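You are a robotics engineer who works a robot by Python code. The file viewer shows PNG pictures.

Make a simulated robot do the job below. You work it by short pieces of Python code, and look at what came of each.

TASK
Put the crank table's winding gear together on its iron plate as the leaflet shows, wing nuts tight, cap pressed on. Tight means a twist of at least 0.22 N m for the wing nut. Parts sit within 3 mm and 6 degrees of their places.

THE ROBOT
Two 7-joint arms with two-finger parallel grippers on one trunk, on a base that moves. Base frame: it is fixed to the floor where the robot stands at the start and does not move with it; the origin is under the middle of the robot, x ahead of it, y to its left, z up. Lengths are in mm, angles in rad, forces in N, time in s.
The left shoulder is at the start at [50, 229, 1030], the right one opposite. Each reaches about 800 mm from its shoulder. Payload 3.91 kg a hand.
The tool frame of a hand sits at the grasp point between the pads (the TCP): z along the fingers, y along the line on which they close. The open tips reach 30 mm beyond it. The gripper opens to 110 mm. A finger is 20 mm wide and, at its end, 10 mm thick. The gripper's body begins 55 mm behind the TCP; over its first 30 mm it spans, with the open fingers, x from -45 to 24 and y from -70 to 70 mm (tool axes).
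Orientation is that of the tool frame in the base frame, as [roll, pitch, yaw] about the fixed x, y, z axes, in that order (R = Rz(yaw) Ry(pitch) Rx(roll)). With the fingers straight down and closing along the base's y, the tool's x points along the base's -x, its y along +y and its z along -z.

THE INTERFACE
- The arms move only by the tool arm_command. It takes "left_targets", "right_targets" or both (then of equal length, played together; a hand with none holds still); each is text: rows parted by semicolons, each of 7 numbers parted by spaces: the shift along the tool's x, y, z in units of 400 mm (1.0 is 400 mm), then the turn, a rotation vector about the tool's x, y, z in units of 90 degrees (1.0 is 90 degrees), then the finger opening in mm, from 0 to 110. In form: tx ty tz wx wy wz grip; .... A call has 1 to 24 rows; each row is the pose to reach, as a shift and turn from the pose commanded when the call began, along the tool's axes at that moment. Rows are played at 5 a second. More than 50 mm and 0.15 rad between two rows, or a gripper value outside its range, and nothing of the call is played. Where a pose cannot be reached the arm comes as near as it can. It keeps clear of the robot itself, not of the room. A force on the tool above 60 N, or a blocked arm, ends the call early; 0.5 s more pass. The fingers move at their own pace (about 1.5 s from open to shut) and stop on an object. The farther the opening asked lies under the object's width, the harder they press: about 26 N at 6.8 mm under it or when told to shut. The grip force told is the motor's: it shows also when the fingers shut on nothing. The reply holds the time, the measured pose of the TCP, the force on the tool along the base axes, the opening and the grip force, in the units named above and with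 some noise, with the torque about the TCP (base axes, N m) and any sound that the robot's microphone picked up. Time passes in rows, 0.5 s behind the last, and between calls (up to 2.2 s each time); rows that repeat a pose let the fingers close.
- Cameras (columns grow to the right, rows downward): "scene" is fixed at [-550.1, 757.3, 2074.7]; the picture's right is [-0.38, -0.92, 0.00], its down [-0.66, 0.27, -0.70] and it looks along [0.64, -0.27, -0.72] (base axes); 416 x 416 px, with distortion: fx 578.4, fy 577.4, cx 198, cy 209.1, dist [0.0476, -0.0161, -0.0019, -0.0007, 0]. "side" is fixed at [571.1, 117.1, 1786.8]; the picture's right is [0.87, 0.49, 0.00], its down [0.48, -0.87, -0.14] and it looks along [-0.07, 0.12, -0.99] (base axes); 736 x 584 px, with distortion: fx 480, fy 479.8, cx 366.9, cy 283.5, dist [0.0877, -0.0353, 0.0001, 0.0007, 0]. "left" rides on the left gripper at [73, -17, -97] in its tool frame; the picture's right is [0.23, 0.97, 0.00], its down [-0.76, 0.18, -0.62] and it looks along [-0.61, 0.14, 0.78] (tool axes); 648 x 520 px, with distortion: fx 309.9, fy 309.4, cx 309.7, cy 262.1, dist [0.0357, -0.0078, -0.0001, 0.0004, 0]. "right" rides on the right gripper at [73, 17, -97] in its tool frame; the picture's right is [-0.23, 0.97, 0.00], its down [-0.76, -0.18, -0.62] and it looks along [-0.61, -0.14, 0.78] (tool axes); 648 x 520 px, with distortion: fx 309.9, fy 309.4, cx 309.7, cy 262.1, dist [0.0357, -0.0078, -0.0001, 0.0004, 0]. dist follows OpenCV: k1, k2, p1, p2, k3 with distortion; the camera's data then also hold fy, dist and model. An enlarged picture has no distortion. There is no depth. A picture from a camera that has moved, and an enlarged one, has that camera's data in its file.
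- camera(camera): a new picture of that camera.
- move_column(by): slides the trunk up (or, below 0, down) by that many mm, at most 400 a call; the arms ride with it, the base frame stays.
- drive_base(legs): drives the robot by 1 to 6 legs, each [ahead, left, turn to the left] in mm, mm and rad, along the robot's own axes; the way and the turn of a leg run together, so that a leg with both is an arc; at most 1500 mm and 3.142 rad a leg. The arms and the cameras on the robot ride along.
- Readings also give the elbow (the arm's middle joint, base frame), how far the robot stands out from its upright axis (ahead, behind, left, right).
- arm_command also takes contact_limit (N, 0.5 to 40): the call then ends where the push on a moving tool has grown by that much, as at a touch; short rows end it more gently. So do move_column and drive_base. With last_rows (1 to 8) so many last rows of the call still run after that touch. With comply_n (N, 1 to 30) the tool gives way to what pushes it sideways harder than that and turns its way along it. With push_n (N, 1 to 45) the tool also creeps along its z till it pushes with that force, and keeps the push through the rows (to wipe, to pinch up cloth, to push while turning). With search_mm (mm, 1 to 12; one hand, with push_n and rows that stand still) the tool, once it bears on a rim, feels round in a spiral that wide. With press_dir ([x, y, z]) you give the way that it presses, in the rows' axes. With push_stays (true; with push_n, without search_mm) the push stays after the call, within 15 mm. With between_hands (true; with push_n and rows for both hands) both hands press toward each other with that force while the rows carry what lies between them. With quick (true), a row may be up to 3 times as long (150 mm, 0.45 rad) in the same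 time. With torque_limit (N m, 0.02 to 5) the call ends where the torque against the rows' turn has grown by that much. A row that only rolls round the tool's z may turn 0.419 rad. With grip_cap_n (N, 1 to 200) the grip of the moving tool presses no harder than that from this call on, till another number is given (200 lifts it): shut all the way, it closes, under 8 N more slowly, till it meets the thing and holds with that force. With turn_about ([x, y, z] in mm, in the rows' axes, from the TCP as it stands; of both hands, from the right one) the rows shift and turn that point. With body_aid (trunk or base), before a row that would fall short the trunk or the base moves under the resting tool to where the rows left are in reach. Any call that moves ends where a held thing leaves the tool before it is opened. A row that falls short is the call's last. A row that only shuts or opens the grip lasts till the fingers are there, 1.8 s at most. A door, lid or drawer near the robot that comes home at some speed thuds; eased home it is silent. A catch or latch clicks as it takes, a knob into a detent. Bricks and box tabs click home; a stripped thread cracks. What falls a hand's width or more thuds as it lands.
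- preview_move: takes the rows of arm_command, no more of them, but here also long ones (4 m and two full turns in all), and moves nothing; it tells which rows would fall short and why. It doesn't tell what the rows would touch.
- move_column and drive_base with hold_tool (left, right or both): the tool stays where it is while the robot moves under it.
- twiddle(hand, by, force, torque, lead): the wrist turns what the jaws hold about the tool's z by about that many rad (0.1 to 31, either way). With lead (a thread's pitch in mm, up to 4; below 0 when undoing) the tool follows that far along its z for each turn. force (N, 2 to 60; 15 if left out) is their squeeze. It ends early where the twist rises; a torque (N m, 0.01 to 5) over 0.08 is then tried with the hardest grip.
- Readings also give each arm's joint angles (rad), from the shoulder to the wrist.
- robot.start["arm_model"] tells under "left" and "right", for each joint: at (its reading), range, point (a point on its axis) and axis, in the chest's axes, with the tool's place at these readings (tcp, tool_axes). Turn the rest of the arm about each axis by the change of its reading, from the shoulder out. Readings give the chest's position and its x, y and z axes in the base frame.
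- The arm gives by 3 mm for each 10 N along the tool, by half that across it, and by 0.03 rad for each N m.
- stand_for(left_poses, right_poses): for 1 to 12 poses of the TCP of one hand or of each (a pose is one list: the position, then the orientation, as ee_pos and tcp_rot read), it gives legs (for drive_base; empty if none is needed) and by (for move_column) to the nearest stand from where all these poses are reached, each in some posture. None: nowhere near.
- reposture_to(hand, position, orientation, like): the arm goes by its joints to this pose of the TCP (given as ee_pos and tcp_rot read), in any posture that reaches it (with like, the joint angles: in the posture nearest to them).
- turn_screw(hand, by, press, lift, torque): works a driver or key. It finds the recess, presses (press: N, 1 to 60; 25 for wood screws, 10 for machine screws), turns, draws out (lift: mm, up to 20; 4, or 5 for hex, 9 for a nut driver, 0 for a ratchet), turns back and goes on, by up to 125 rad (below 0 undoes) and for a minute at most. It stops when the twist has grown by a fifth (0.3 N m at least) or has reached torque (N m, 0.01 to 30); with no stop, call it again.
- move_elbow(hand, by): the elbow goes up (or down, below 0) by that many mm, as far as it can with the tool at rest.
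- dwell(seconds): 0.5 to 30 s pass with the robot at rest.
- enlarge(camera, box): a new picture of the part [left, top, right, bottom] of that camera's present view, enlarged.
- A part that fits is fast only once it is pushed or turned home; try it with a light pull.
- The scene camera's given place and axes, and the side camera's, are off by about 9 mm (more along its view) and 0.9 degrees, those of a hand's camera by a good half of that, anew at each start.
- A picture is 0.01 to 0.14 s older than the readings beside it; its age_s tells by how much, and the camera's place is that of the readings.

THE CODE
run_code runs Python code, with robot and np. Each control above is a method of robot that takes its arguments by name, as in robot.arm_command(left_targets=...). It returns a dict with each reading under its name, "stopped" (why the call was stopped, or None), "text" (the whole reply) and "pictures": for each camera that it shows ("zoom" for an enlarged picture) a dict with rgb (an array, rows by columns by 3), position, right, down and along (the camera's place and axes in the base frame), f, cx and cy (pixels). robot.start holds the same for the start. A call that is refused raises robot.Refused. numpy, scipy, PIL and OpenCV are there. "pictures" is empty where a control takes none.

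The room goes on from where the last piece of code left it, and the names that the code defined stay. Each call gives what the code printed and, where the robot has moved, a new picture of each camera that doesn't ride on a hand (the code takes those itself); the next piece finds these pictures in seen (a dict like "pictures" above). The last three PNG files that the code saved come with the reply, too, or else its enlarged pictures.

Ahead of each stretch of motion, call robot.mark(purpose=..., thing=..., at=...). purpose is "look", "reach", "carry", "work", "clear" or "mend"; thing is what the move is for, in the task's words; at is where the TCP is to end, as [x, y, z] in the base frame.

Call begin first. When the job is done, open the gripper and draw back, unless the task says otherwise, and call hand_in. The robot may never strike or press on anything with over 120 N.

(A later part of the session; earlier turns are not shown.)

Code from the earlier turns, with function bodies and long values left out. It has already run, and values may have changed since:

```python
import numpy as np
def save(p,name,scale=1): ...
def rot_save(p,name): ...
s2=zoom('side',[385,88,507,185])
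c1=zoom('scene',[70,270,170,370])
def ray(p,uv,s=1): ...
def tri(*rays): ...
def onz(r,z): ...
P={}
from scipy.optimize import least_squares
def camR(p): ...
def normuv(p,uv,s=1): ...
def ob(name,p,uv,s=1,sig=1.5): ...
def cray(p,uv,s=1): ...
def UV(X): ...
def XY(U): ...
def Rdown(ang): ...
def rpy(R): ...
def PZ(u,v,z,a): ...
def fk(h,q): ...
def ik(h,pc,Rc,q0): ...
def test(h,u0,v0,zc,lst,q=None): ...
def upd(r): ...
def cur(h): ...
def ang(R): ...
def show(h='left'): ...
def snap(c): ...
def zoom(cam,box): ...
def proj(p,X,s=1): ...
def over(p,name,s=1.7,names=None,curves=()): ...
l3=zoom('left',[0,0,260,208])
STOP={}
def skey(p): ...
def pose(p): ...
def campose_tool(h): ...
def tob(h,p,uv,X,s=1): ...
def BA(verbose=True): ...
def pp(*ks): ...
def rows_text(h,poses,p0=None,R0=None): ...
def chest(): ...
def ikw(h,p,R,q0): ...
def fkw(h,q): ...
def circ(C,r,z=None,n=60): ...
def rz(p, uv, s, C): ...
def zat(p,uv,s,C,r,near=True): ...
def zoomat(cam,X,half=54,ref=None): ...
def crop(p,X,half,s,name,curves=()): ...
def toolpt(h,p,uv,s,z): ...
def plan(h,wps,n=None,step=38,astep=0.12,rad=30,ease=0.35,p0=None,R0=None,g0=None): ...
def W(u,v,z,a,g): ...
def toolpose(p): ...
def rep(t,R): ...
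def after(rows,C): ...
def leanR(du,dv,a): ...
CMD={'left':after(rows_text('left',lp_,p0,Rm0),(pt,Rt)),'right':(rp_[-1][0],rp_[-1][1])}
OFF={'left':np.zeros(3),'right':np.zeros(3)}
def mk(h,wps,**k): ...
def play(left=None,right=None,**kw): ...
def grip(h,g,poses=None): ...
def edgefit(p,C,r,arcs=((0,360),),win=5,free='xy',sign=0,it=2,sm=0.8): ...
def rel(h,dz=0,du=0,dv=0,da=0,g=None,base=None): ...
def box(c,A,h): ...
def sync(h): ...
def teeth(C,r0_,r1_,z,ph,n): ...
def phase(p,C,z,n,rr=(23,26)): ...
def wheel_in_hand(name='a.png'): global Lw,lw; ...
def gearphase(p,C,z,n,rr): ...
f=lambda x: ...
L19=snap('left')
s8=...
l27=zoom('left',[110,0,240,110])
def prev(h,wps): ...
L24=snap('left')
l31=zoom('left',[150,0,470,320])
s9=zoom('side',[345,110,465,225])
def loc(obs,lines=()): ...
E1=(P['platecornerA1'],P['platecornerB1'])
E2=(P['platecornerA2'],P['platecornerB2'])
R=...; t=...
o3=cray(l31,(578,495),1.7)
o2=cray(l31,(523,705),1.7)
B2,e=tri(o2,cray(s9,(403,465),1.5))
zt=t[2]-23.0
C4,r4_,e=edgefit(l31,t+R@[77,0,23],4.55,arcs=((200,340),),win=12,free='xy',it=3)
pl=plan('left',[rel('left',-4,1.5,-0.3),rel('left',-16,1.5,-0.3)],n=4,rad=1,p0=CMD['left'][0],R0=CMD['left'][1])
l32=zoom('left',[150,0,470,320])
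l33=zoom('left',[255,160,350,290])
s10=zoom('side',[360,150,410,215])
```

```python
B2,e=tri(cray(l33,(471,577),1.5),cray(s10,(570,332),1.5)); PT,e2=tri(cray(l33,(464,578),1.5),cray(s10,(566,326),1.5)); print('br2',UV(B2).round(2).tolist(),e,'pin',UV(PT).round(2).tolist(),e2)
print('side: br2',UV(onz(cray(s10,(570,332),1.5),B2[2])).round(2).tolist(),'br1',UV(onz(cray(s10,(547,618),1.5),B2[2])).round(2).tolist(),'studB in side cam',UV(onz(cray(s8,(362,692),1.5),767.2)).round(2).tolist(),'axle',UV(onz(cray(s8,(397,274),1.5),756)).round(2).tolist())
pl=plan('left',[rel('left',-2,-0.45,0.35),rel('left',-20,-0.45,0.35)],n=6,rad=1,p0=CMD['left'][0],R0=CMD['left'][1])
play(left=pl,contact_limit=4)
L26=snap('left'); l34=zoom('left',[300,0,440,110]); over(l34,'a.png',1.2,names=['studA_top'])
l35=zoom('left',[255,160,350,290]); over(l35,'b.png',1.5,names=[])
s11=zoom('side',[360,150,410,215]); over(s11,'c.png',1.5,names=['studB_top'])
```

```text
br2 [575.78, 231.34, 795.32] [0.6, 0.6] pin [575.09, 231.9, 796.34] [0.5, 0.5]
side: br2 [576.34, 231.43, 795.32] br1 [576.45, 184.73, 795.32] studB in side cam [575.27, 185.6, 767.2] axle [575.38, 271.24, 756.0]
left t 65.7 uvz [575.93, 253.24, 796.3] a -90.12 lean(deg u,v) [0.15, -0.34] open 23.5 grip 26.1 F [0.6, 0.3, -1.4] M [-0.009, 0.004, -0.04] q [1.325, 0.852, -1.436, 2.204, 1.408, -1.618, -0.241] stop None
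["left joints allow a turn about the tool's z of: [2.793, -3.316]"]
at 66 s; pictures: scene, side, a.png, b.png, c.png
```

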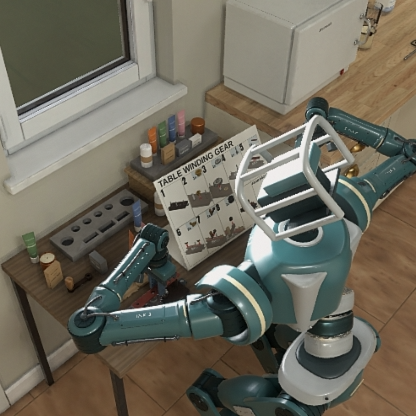

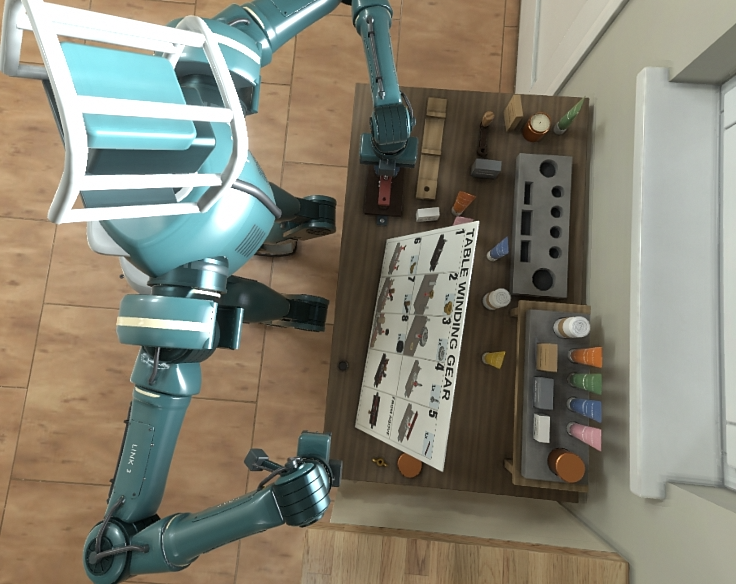

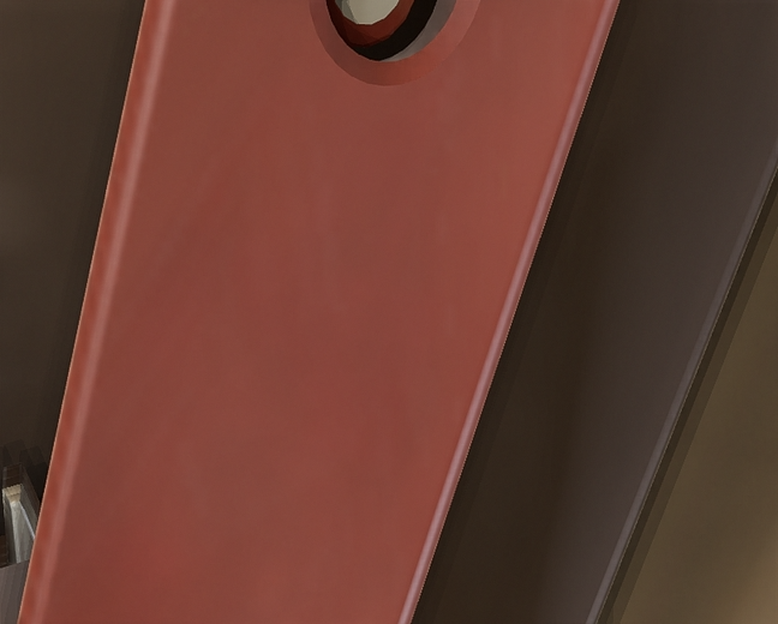

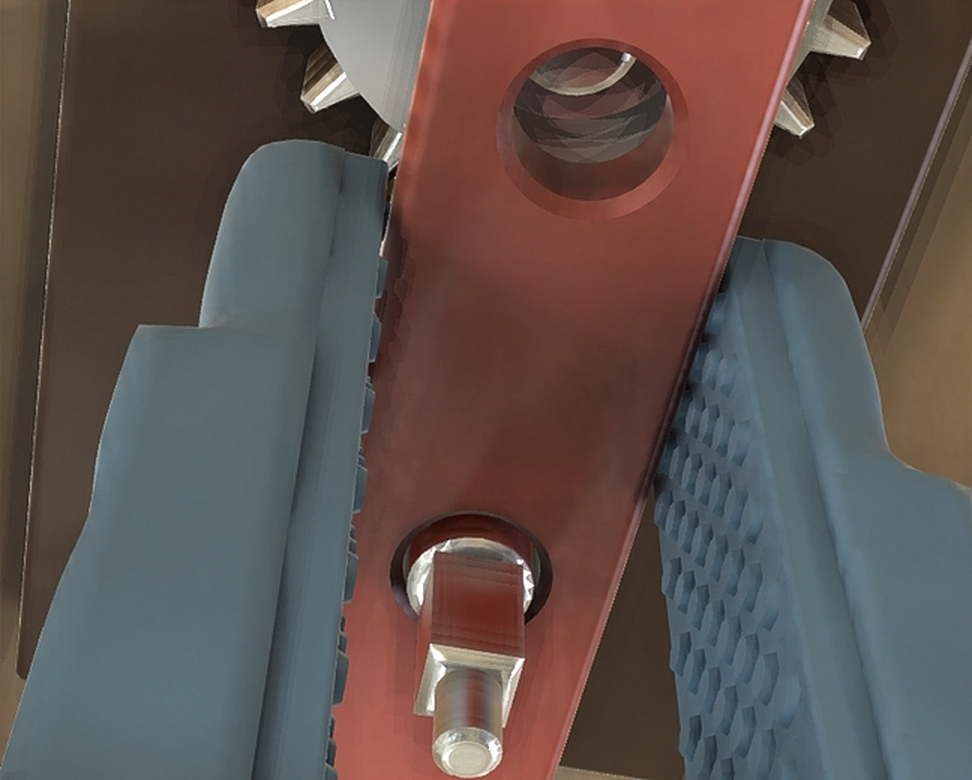

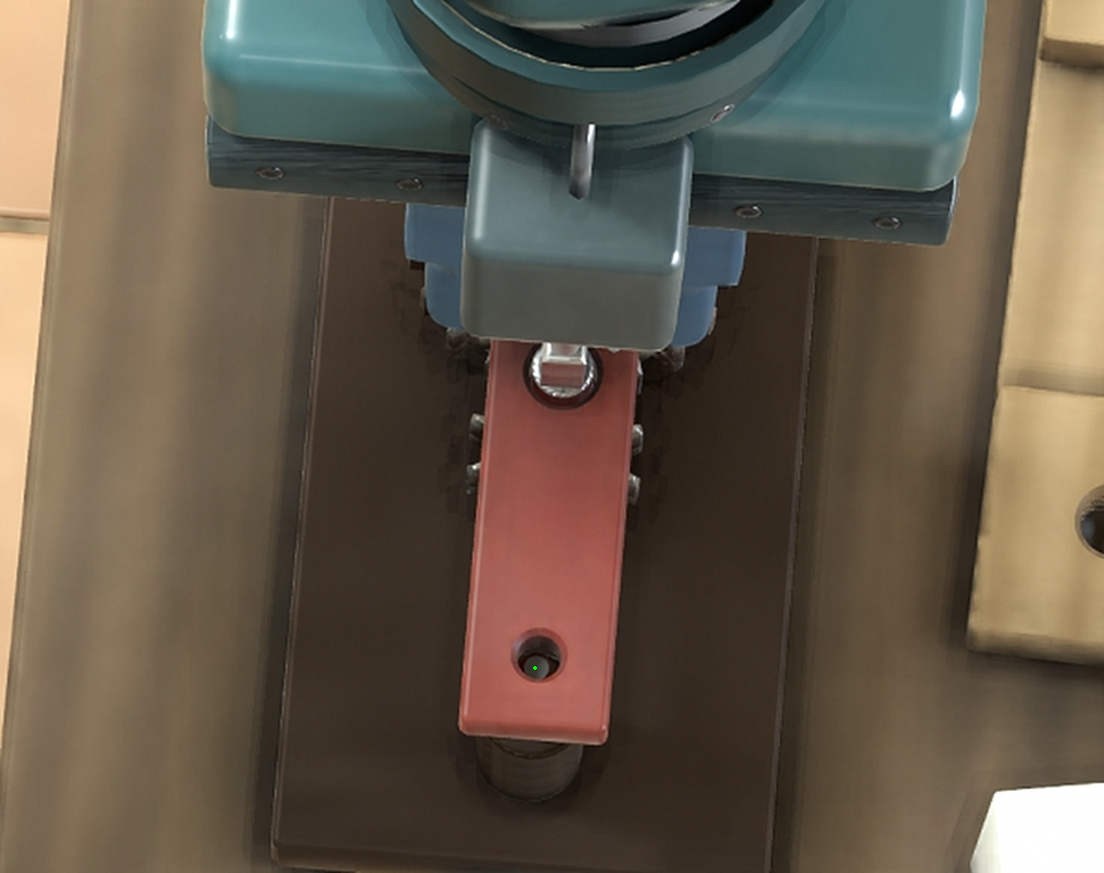

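```python
c0=CMD['left']
pl=plan('left',[rel('left',-22.0,-0.1,0)],n=7,p0=CMD['left'][0],R0=CMD['left'][1])
r=play(left=pl,contact_limit=5)
L27=snap('left'); l36=zoom('left',[150,0,470,320]); over(l36,'a.png',1.7,names=['studA_top','axle_top'])
s12=zoom('side',[360,150,410,215]); over(s12,'c.png',1.5,names=['studB_top'])
```

```text
left t 67.7 uvz [574.07, 252.76, 776.8] a -90.17 lean(deg u,v) [0.15, -0.0] open 23.5 grip 25.5 F [-0.9, -0.5, -2.7] M [-0.022, -0.001, 0.03] q [1.29, 0.848, -1.461, 2.196, 1.358, -1.595, -0.244] stop stopped in row 7 (left hand): the force on the tool changed by as much as was asked; the commanded pose now lies on the row's line, as far along as the tool got
["left joints allow a turn about the tool's z of: [2.793, -3.316]", "stopped in row 7 (left hand): the force on the tool changed by as much as was asked; the commanded pose now lies on the row's line, as far along as the tool got"]
at 68 s; pictures: scene, side, a.png, c.png
```

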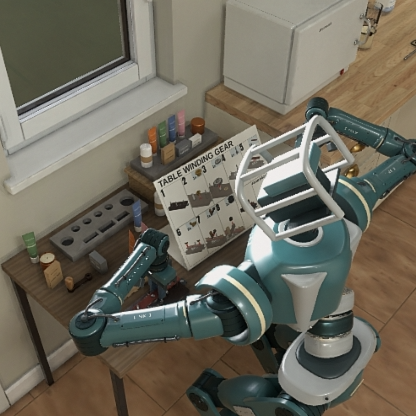

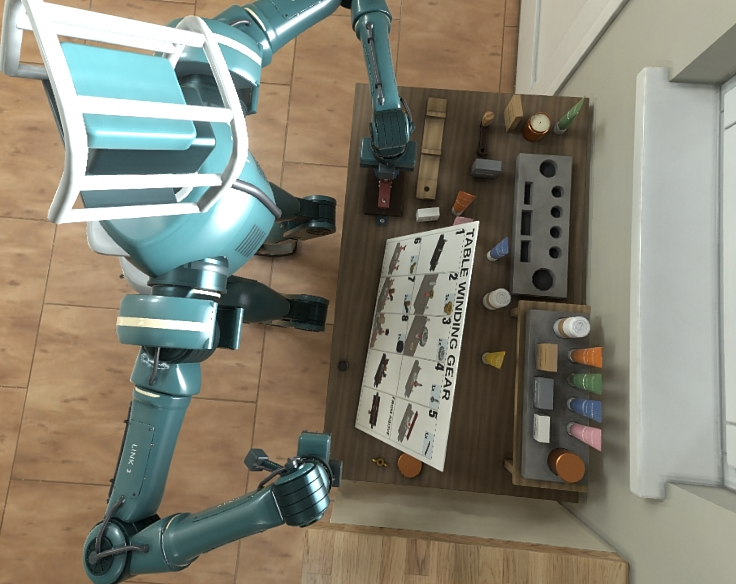

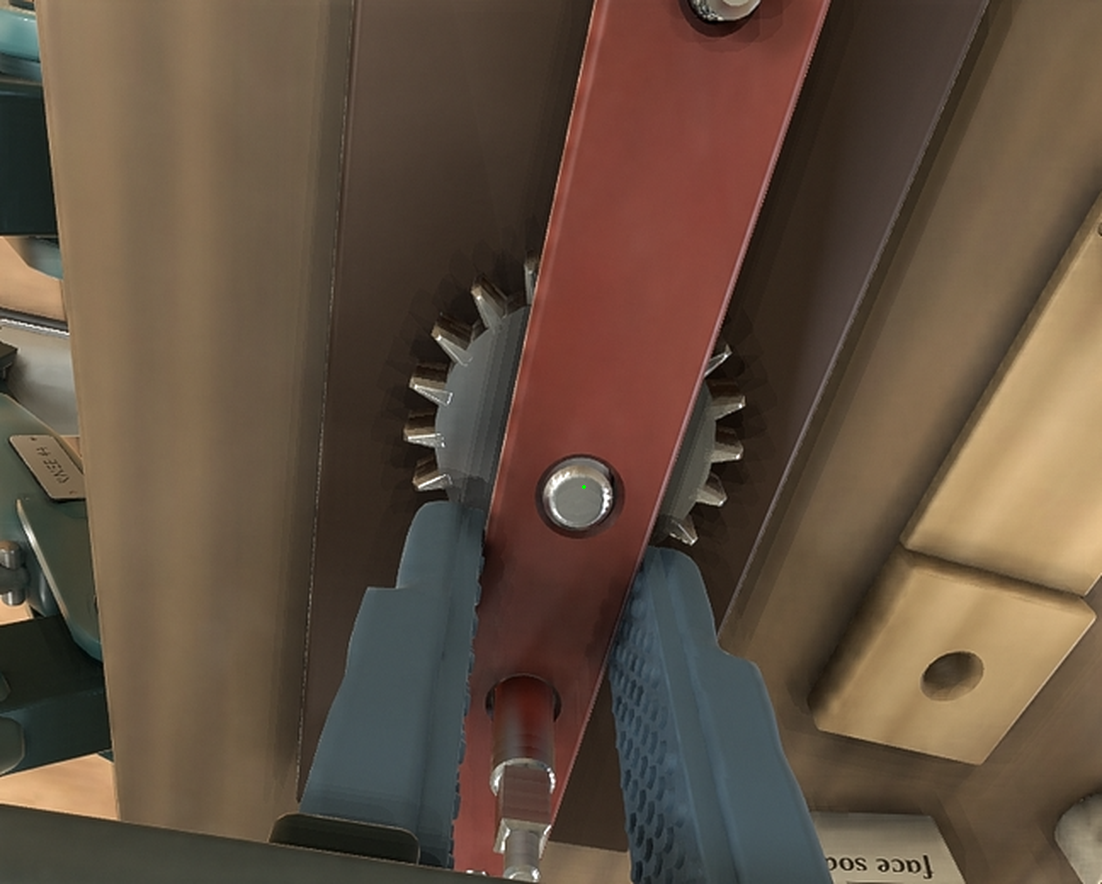

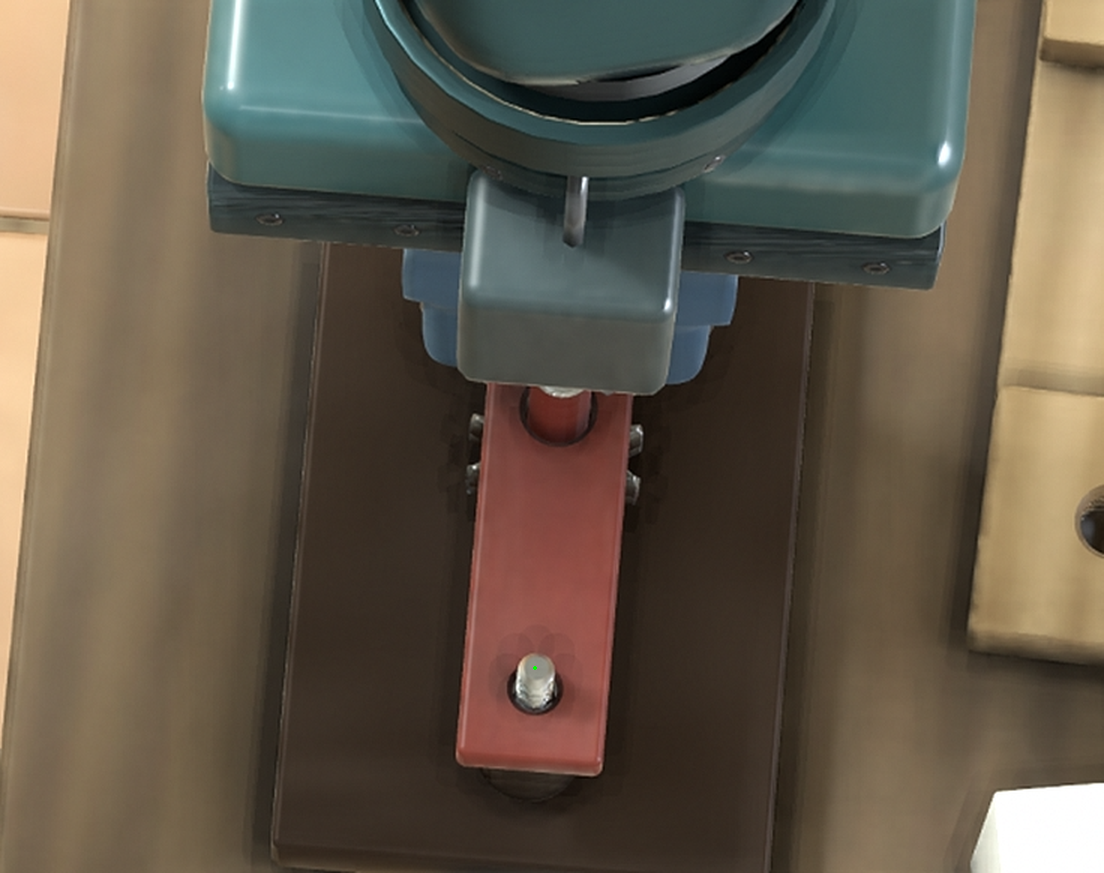

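```python
t,R=loc([('axle_top',l36,(577,500),1.7),('standhole',l36,(951,675),1.7)],[E1+(l36,(350,40),1.7),E1+(l36,(302,740),1.7)]); print(rep(t,R),rep(*CMD['left']))
print('br1 top',zat(s12,(534,688),1.5,P['studB_top'],0),'br3 top',zat(l36,(578,495),1.7,P['axle_top'],0))
tA=tri(cray(l27,(455,180),1.5),cray(s2,(202,157),1.5),cray(l3,(1000,463),1.7)); tB=tri(cray(l27,(420,655),1.5),cray(s2,(176,259),1.5),cray(l3,(886,409),1.7))
print(UV(tA[0]),tA[1],UV(tB[0]),tB[1]); d=UV(tA[0]-tB[0]); print('wing dir',np.degrees(np.arctan2(d[1],d[0])),np.linalg.norm(d))
Cn,rn,e=edgefit(l27,P['nutA'],8,arcs=((-60,60),(120,240)),win=8,free='xyr',it=3); print('hub',UV(Cn).round(2).tolist(),rn,e)
# wing outline in its own plane, from the scene picture
n=np.cross(tA[0]-tB[0],[0,0,1]); n/=np.linalg.norm(n); w=np.cross([0,0,1],n)
for p,uv,s in [(c1,(324,597),2.4),(c1,(335,613),2.4),(c1,(334,580),2.4),(c1,(433,540),2.4),(c1,(418,531),2.4),(c1,(428,563),2.4),(l27,(463,57),1.5),(l27,(440,720),1.5)]:
    o,dd=cray(p,uv,s); X=o+dd*((Cn-o)@n)/(dd@n); print(uv,round((X-Cn)@w,1),round(X[2],1))
crop(c1,P['nutA'],330,11,'a.png')
```

```text
loc [0.97, -1.56, -0.15] res [-0.2 -0.8  0.   0.3 -1.2  0.7]
([575.67, 252.41, 777.84], np.float64(-90.07), [0.22, 0.06]) ([576.25, 251.75, 775.0], np.float64(-90.0), [0.0, 0.0])
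br1 top 756.52 br3 top 754.88
[611.5 426.  723.2] [1.4, 0.3, 1.6] [606.6 399.1 720.9] [0.6, 0.5, 0.1]
wing dir 79.76671452927374 27.45167830821208
hub [609.51, 413.0, 717.36] 7.443499427399882 0.014235903612932699
(324, 597) 17.2 721.0
(335, 613) 15.0 711.2
(334, 580) 13.5 725.9
(433, 540) -17.4 718.2
(418, 531) -13.4 726.1
(428, 563) -14.8 709.3
(463, 57) 17.7 725.9
(440, 720) -18.1 718.8
at 68 s; pictures: a.png
```

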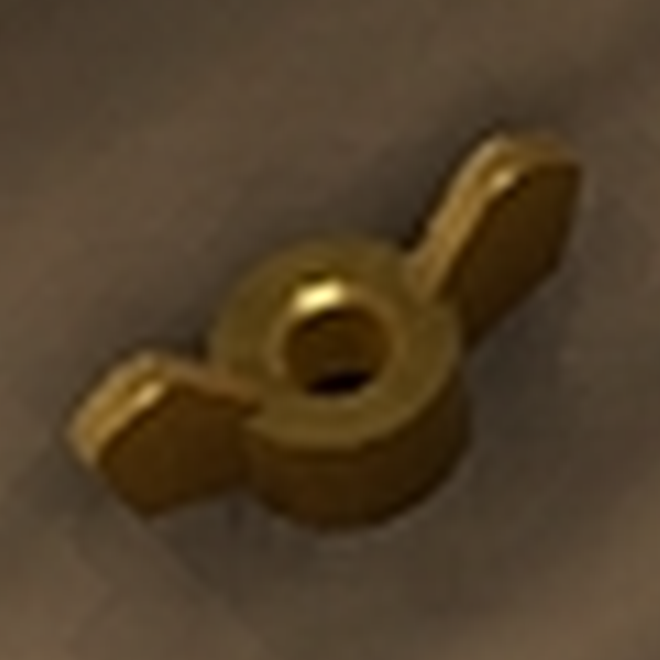

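```python
show('left')
CMD['left']=(np.r_[CMD['left'][0][:2],778.6],CMD['left'][1])
play(left=[rel('left',-1.5),rel('left',-2.6),rel('left',-2.6),rel('left',-2.6,g=34)])
P['nutA']=Cn.copy(); nA=UV(Cn); AN=-100.2
robot.mark(purpose='reach',thing='wing nut',at=[float(x) for x in XY([nA[0],nA[1],743])])
OFF['left']=XY([0.6,-0.5,0.8])
pl=mk('left',[W(575.5,252.5,815,-90,34),W(600,385,818,-98,30),W(nA[0],nA[1],795,AN,30),W(nA[0],nA[1],768,AN,30)],rad=12,step=32)
play(left=pl)
L28=snap('left'); print(over(L28,'a.png',1.7))
s13=zoom('side',[345,120,455,220]); over(s13,'b.png',1.5,names=['studA_top','studB_top','axle_top'])
c5=zoom('scene',[115,270,185,340]); over(c5,'c.png',2.2,names=[])
```

```text
left t 67.7 uvz [574.07, 252.76, 776.8] a -90.17 lean(deg u,v) [0.15, -0.0] open 23.5 grip 25.5 F [-0.9, -0.5, -2.7] M [-0.022, -0.001, 0.03] q [1.29, 0.848, -1.461, 2.196, 1.358, -1.595, -0.244] stop stopped in row 7 (left hand): the force on the tool changed by as much as was asked; the commanded pose now lies on the row's line, as far along as the tool got
left t 68.8 uvz [574.58, 253.63, 774.8] a -90.17 lean(deg u,v) [0.03, -0.0] open 33.5 grip 0.2 F [-0.3, 0.1, 0.4] M [-0.013, -0.005, 0.02] q [1.283, 0.848, -1.466, 2.192, 1.351, -1.59, -0.246] stop None
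["left joints allow a turn about the tool's z of: [2.793, -3.316]"]
left t 71.1 uvz [610.56, 413.67, 768.1] a -100.37 lean(deg u,v) [0.16, 0.03] open 30.7 grip 0.1 F [-0.2, -0.0, -0.2] M [-0.022, -0.023, 0.02] q [1.22, 1.25, -1.389, 2.032, 1.401, -1.484, -0.977] stop None
["left joints allow a turn about the tool's z of: [1.92, -4.014]"]
{'axle_top': (421, 687), 'bathsoap1': (931, 667), 'bathsoap2': (1070, 674), 'br1': (805, 275), 'br2': (738, 425), 'br3': (700, 512), 'br4': (659, 607), 'bush': (766, 610), 'crankhole': (969, 530), 'facesoap': (670, 763), 'hole': (437, 657), 'nutA': (522, 327), 'piniontop': (654, 823), 'platecornerA1': (306, 487), 'platecornerA2': (532, 493), 'platecornerB1': (370, 719), 'platecornerB2': (514, 719), 'screwA': (421, 451), 'screwB': (445, 717), 'standhole': (625, 656), 'studA_top': (404, 632), 'studB_top': (430, 799), 'wheel': (879, 722)}
at 71 s; pictures: scene, side, a.png, b.png, c.png
```

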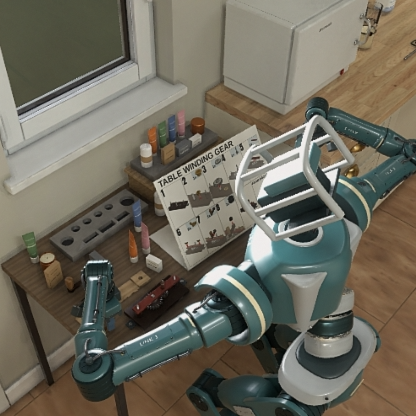

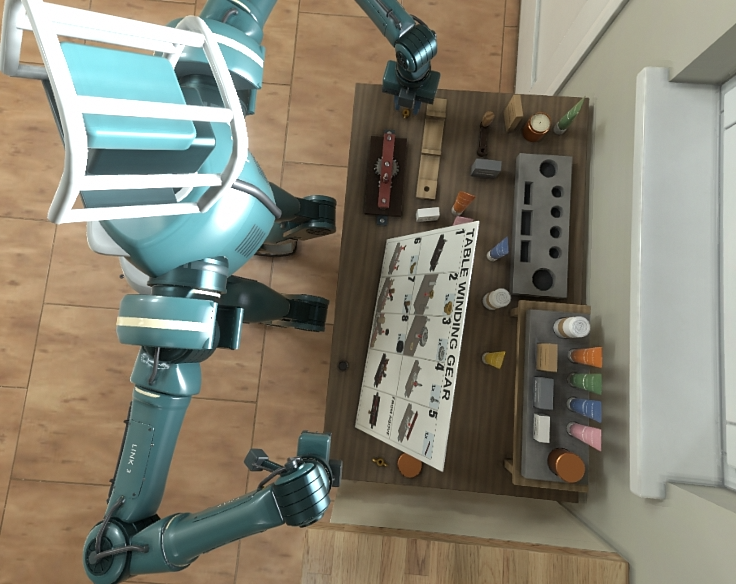

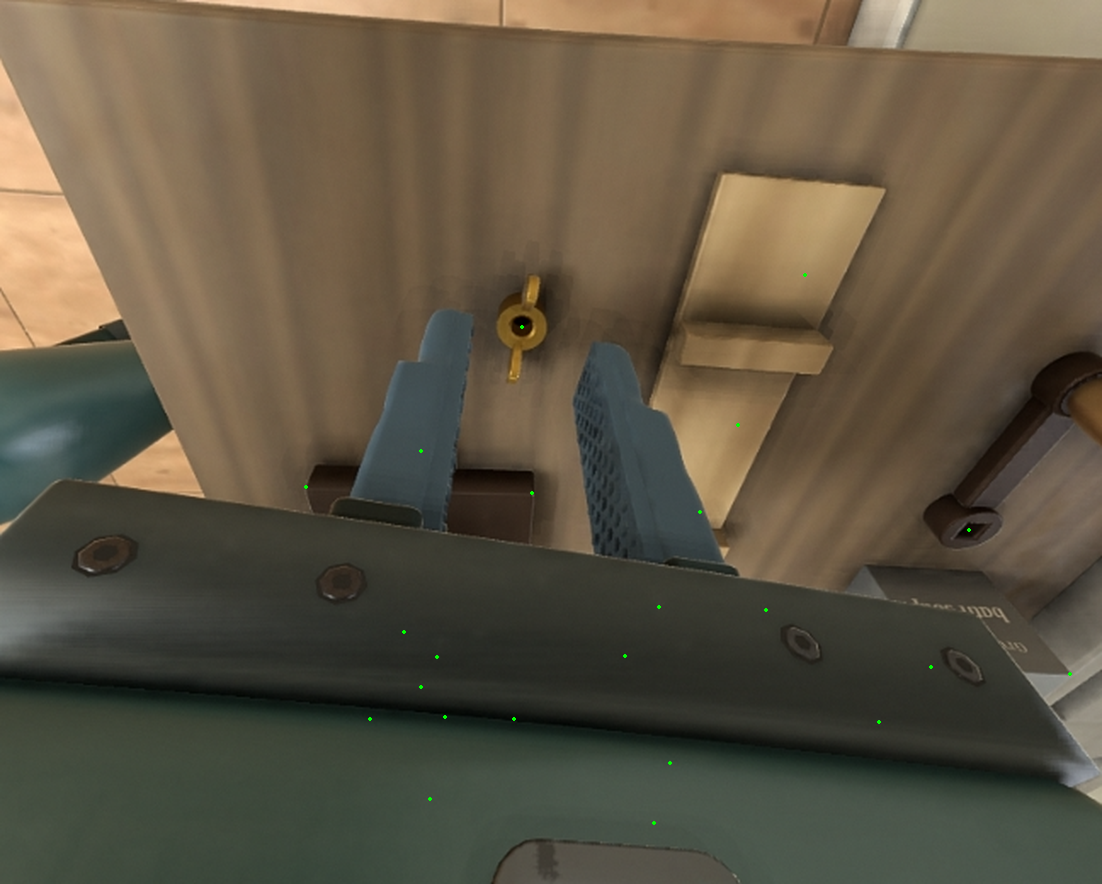

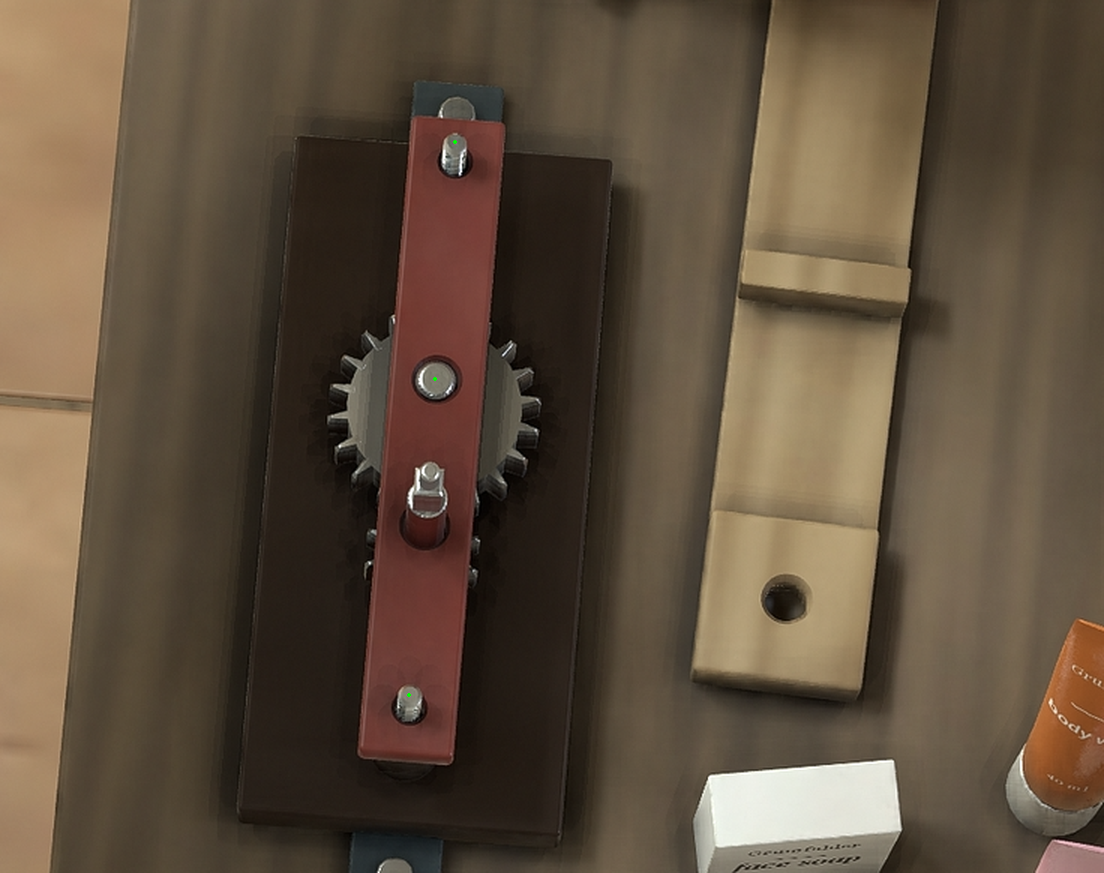

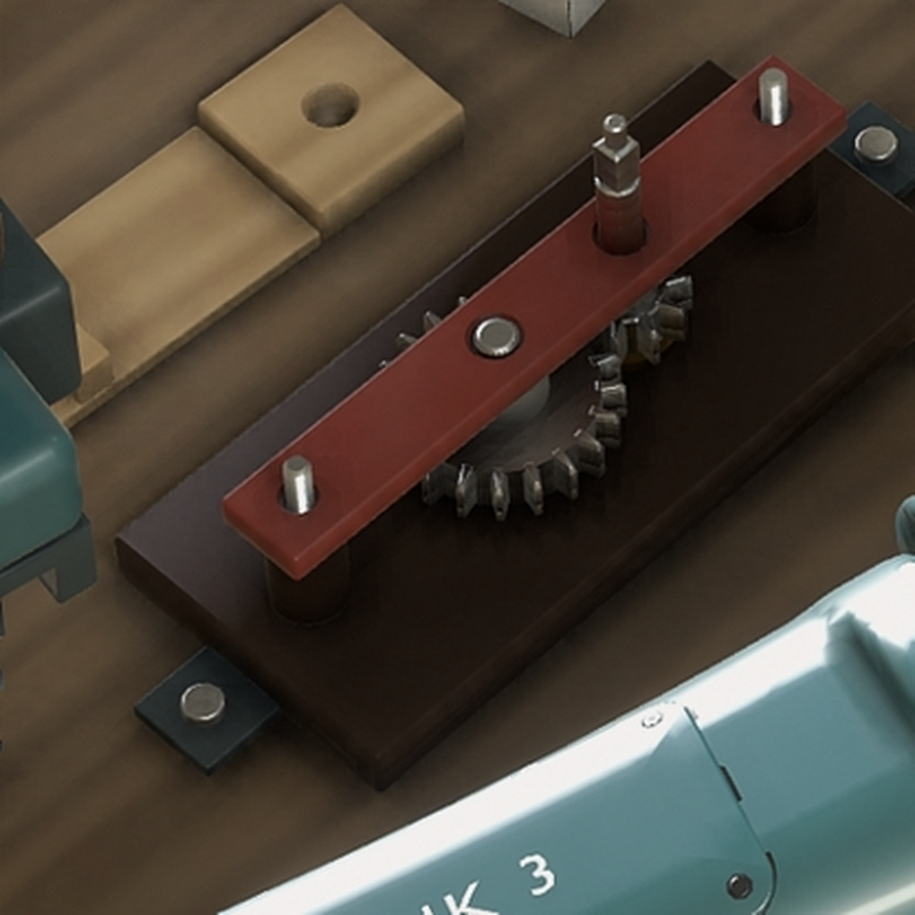

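```python
for k,a_,b_ in (('hA',(455,161),(299,499)),('hAx',(436,379),(497,337)),('hB',(409,705),(774,110)),('pin',(429,469),(615,123)),('stA',(455,143),(297,464)),('stB',(409,695),(773,77))):
    X,e=tri(cray(s13,a_,1.5),cray(c5,b_,2.2)); P[k]=X; print(k,UV(X).round(2).tolist(),e)
l37=zoomat('left',P['nutA'],54,L28)
C,rr,e=edgefit(l37,P['nutA'],7.44,arcs=((-70,50),(110,230)),win=10,free='xy',it=3); t,R=toolpose(L28); print('nut',UV(C).round(2).tolist(),e,rep(t,R),rep(*CMD['left']))
C2,rr,e=edgefit(l37,C,7.44,arcs=((-70,50),(110,230)),win=3,free='xyz',it=2); print('nut with z',UV(C2).round(2).tolist(),e)
over(l37,'a.png',1.4,names=[],curves=[circ(C,7.44)])
e_=UV(C-t); print(e_)
dz=(C[2]+25.8)-t[2]
pl=plan('left',[rel('left',dz,e_[0],e_[1],g=26)],n=4,p0=CMD['left'][0],R0=CMD['left'][1])
play(left=grip('left',0,pl))
robot.mark(purpose='carry',thing='wing nut',at=[float(x) for x in XY([575.2,329,800])])
play(left=[rel('left',d_) for d_ in (2,6,13,22,30)])
L29=snap('left'); l38=zoom('left',[245,165,375,275]); over(l38,'b.png',1.5,names=[])
```

```text
hA [575.47, 329.35, 754.92] [0.4, 0.4]
hAx [575.25, 271.18, 755.47] [0.4, 0.4]
hB [575.22, 185.85, 755.99] [0.4, 0.4]
pin [575.29, 233.19, 794.49] [0.2, 0.2]
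stA [575.22, 328.81, 766.99] [0.1, 0.1]
stB [575.28, 185.26, 766.87] [0.0, 0.0]
nut [609.51, 412.7, 717.36] 0.04536876686268165 ([610.49, 413.01, 768.28], np.float64(-100.29), [0.08, 0.17]) ([610.11, 412.5, 768.8], np.float64(-100.2), [0.0, 0.0])
nut with z [609.48, 413.14, 718.25] 0.003329383440419331
[ -1.   -0.3 -50.9]
left t 73.0 uvz [609.57, 412.7, 742.7] a -100.37 lean(deg u,v) [0.06, 0.16] open 13.0 grip 26.2 F [-0.5, 0.2, 0.5] M [0.013, 0.005, 0.0] q [1.173, 1.237, -1.415, 2.011, 1.354, -1.426, -0.976] stop None
["left joints allow a turn about the tool's z of: [1.92, -4.014]"]
left t 74.5 uvz [608.54, 412.84, 773.0] a -100.37 lean(deg u,v) [0.06, 0.16] open 13.0 grip 25.9 F [0.0, 0.0, 0.1] M [-0.013, -0.005, 0.02] q [1.293, 1.258, -1.447, 2.042, 1.428, -1.484, -0.972] stop None
["left joints allow a turn about the tool's z of: [1.92, -4.014]"]
at 74 s; pictures: scene, side, a.png, b.png
```

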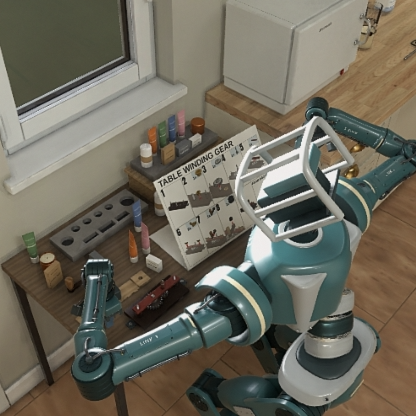

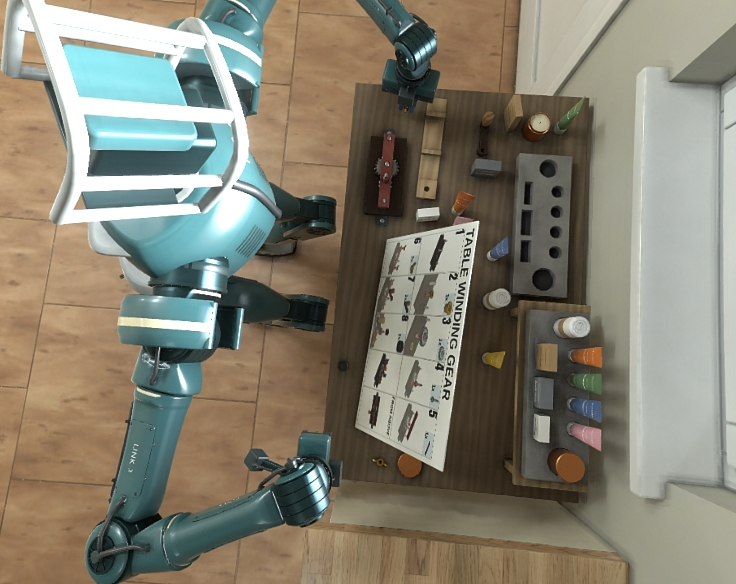

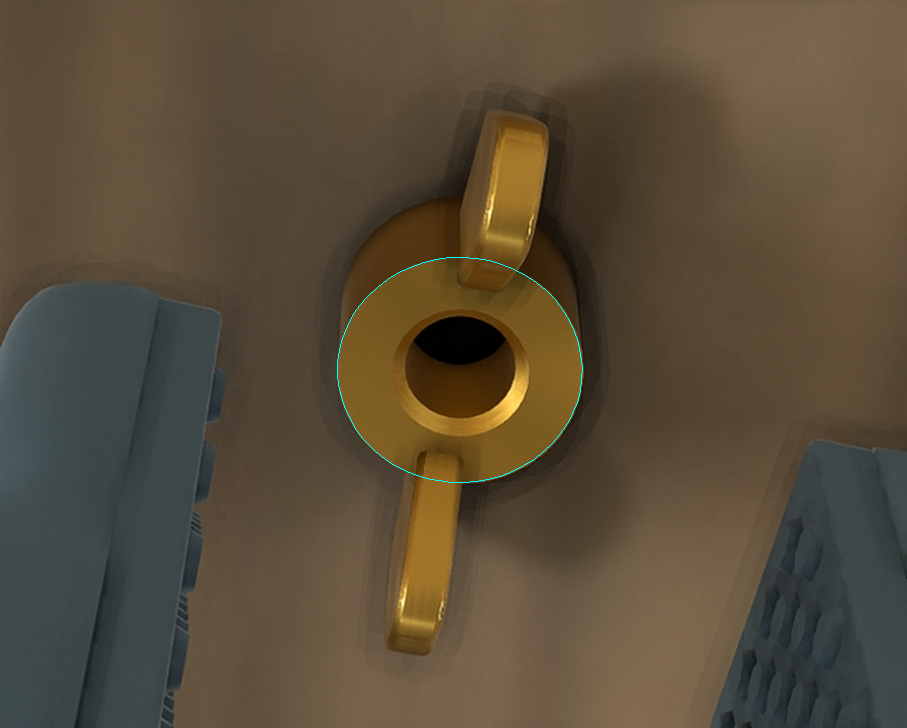

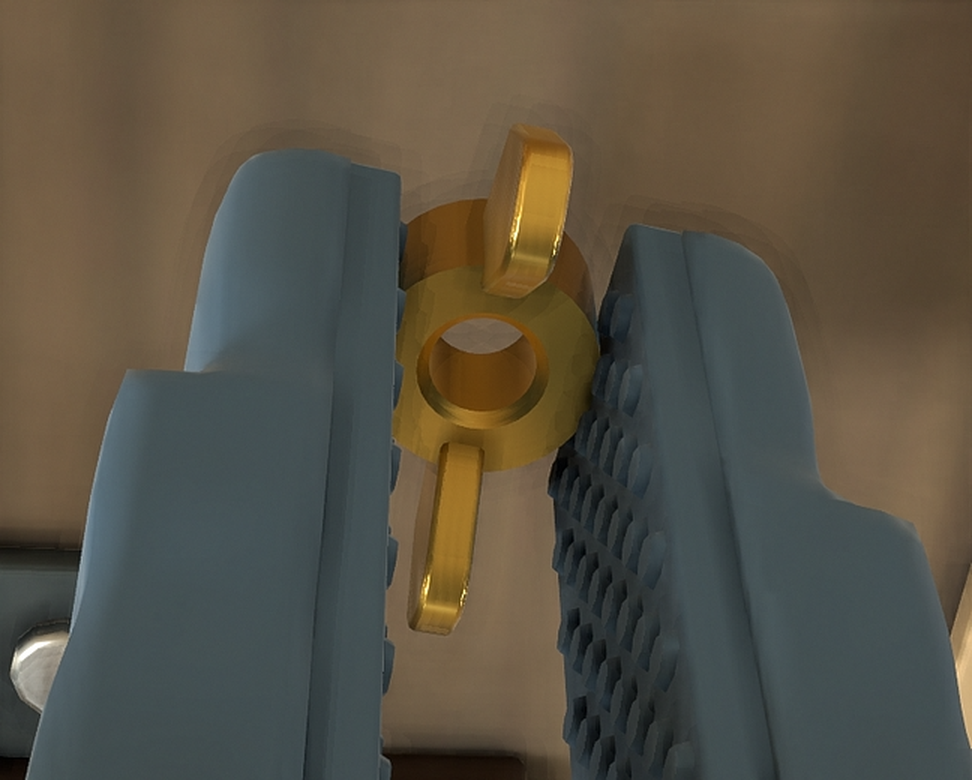

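```python
def nut_in_hand(h,p,guess=(0,0,25.5)):
    t,R=toolpose(p); a0=ang(R); s=1 if h=='left' else -1
    arcs=((a0-45,a0-15),(a0+15,a0+50),(a0+130,a0+165),(a0+195,a0+225))
    C,rr,e=edgefit(p,t+R@np.array(guess),7.44,arcs=arcs,win=10,free='xy',it=3)
    C2,rr,e2=edgefit(p,C,7.44,arcs=arcs,win=3,free='xyz',it=2)
    print('nut in tool',(R.T@(C-t)).round(2).tolist(),round(e,3),'free z',(R.T@(C2-t)).round(2).tolist(),round(e2,3)); return R.T@(C-t)
NH=nut_in_hand('left',l38)
sA=UV(P['studA_top']); OFF['left']=XY([-0.2,-0.4,0.6])
pl=mk('left',[W(603,400,806,-88,0),W(sA[0]+3,sA[1]+8,818,-38,0),W(sA[0],sA[1],808,-30,0)],rad=12,step=26,astep=0.125)
play(left=pl)
L30=snap('left'); print(over(L30,'a.png',1.7)); l39=zoom('left',[200,120,400,290]); print(over(l39,'b.png',1.7))
```

```text
nut in tool [0.11, -0.0, 25.5] 0.029 free z [0.41, -0.1, 24.98] 0.019
left t 77.2 uvz [574.74, 330.66, 807.1] a -30.41 lean(deg u,v) [-0.12, 0.03] open 13.0 grip 25.5 F [0.4, -0.6, -0.6] M [0.0, 0.0, 0.03] q [1.323, 1.114, -1.386, 2.238, 1.464, -1.609, 0.578] stop None
["left joints allow a turn about the tool's z of: [3.491, -2.443]"]
{'axle_top': (352, 377), 'bathsoap1': (578, 670), 'bathsoap2': (596, 716), 'br1': (848, 450), 'br2': (730, 472), 'br3': (640, 488), 'br4': (514, 512), 'bush': (517, 572), 'crankhole': (639, 616), 'facesoap': (317, 619), 'hole': (284, 355), 'knobtop': (779, 665), 'leaf_tr': (603, 401), 'nutA': (771, 299), 'orangetop1': (323, 833), 'orangetop2': (343, 858), 'piniontop': (363, 651), 'pinktop1': (207, 845), 'pinktop2': (247, 869), 'platecornerA1': (545, 134), 'platecornerA2': (602, 367), 'platecornerB1': (47, 304), 'platecornerB2': (205, 472), 'screwA': (612, 249), 'screwB': (119, 397), 'standhole': (397, 517), 'studA_top': (525, 345), 'studB_top': (105, 462), 'wheel':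 (434, 689)}
{'axle_top': (66, 527), 'br3': (948, 868), 'platecornerA2': (832, 494), 'screwA': (862, 135), 'studA_top': (597, 428)}
at 77 s; pictures: scene, side, a.png, b.png
```

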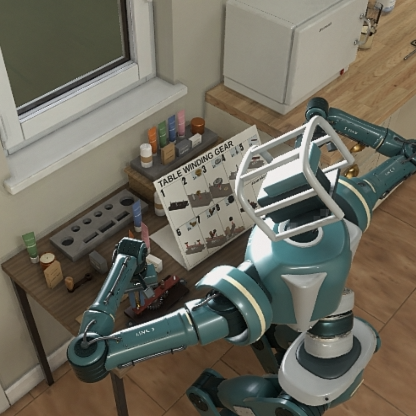

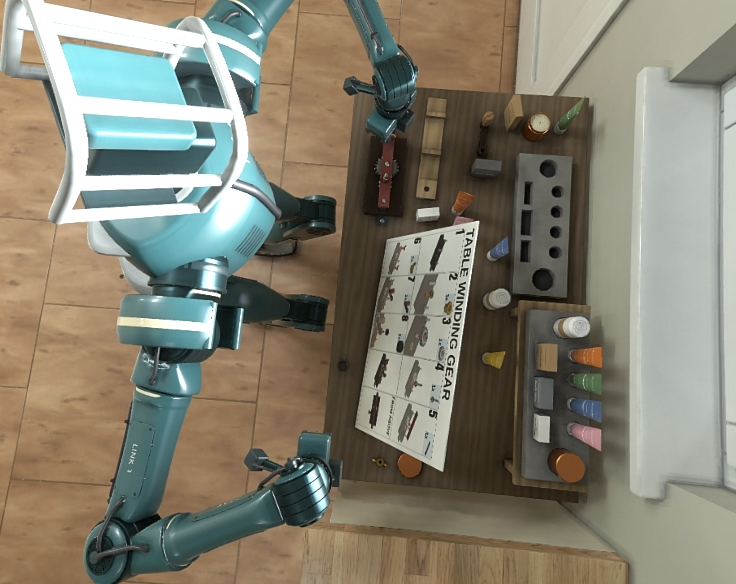

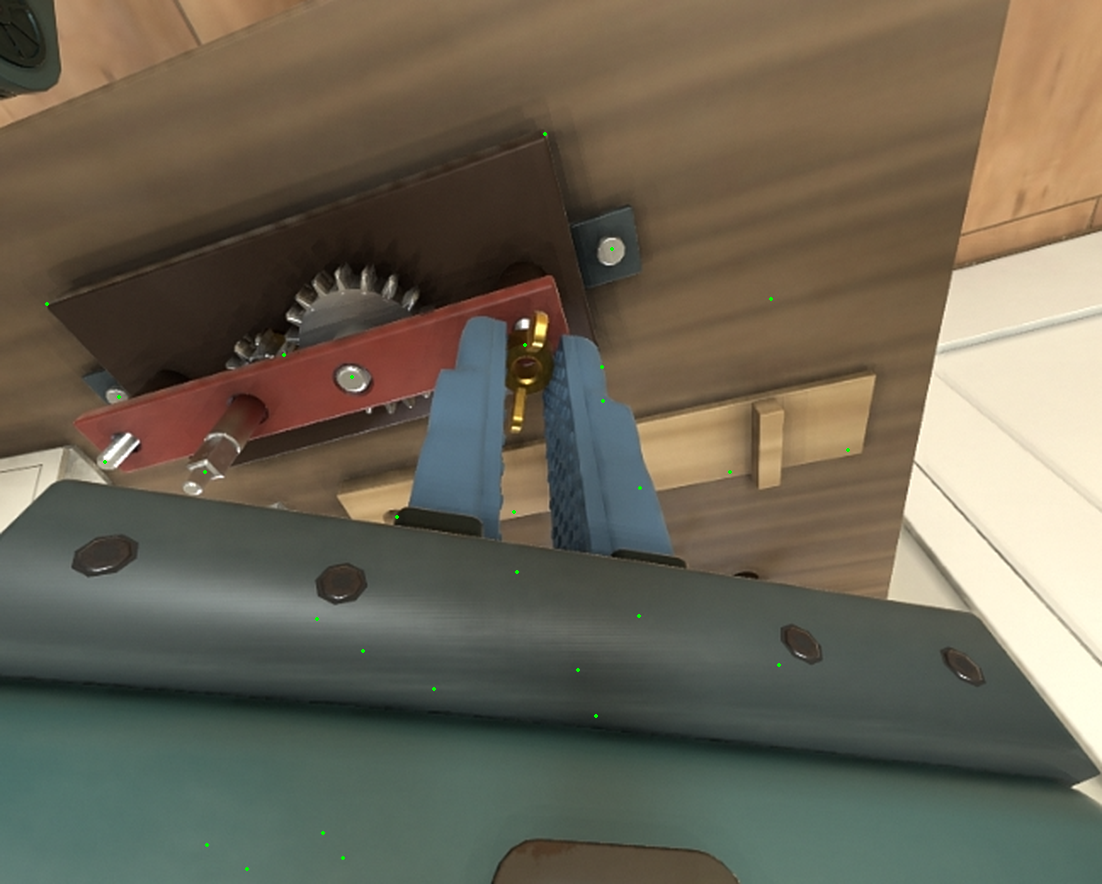

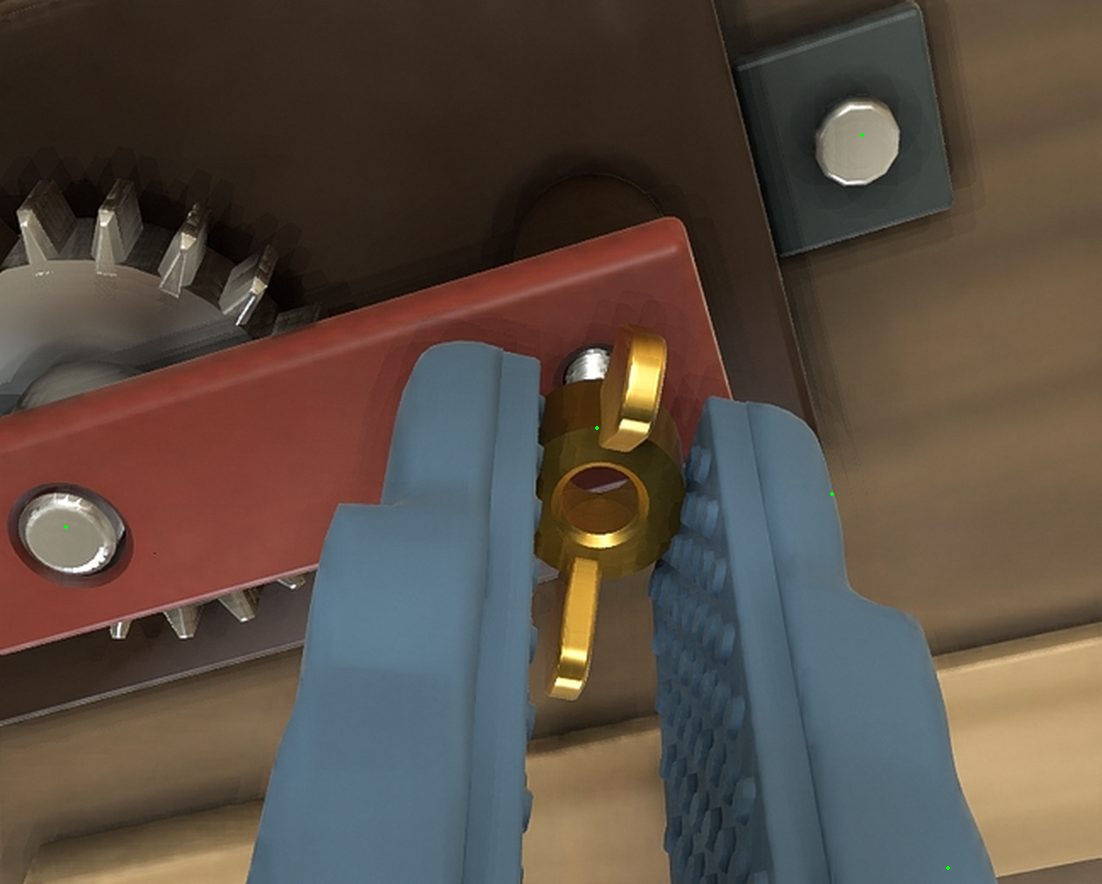

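```python
t,R=loc([('axle_top',l39,(65,535),1.7),('screwA',l39,(857,142),1.7),('studB_top',L30,(105,463),1.7),('platecornerA1',L30,(545,138),1.7),('platecornerB1',L30,(47,306),1.7)]); print(rep(t,R),rep(*CMD['left']))
for uv in [(500,266),(505,292)]:
    o,d=cray(l39,uv,1.7); o=UV(o); d=UV(d); print('side face z',(o+d*(575.3-12-o[0])/d[0])[2])
NH=nut_in_hand('left',l39,(0.2,0,25.3))
nb=t+R@(NH+[0,0,8]); e_=UV(P['studA_top']-nb); print('nut bottom',UV(nb),'to go',e_)
CMD['left']=(CMD['left'][0],leanR(-0.06,0.02,-30.2))
R_=Rdown(np.radians(-30)); p_=CMD['left'][0]+XY([e_[0],e_[1],0])
pl=[(p_+[0,0,dz],R_,0) for dz in (-2.5,-5,-7,-8.5,-10,-11.5,-13,-14.5,-16,-18)]
r=play(left=pl,contact_limit=3)
L31=snap('left'); l40=zoom('left',[200,120,400,290]); print(over(l40,'b.png',1.7))
```

```text
loc [0.3, -0.68, -0.53] res [-0.1 -0.5  0.5  0.2 -0.1  0.3 -0.6 -0.4  0.1  0.4]
([574.37, 329.72, 807.08], np.float64(-30.33), [-0.17, -0.02]) ([575.03, 328.57, 808.6], np.float64(-30.0), [0.0, 0.0])
side face z 750.6090852426155
side face z 757.3075138838761
nut in tool [0.21, -0.07, 25.3] 0.036 free z [0.37, -0.13, 25.0] 0.039
nut bottom [574.1 329.8 773.8] to go [ 1.2 -0.8 -6.6]
left t 79.5 uvz [575.2, 330.23, 794.9] a -29.84 lean(deg u,v) [-0.08, 0.09] open 13.0 grip 26.5 F [-0.5, 0.3, -0.9] M [0.07, 0.034, 0.01] q [1.295, 1.108, -1.4, 2.227, 1.429, -1.587, 0.581] stop stopped in row 9 (left hand): the force on the tool changed by as much as was asked; the commanded pose now lies on the row's line, as far along as the tool got
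["left joints allow a turn about the tool's z of: [3.491, -2.443]", "stopped in row 9 (left hand): the force on the tool changed by as much as was asked; the commanded pose now lies on the row's line, as far along as the tool got"]
{'axle_top': (12, 594), 'platecornerA2': (829, 551), 'screwA': (862, 177), 'studA_top': (579, 501)}
at 80 s; pictures: scene, side, b.png
```

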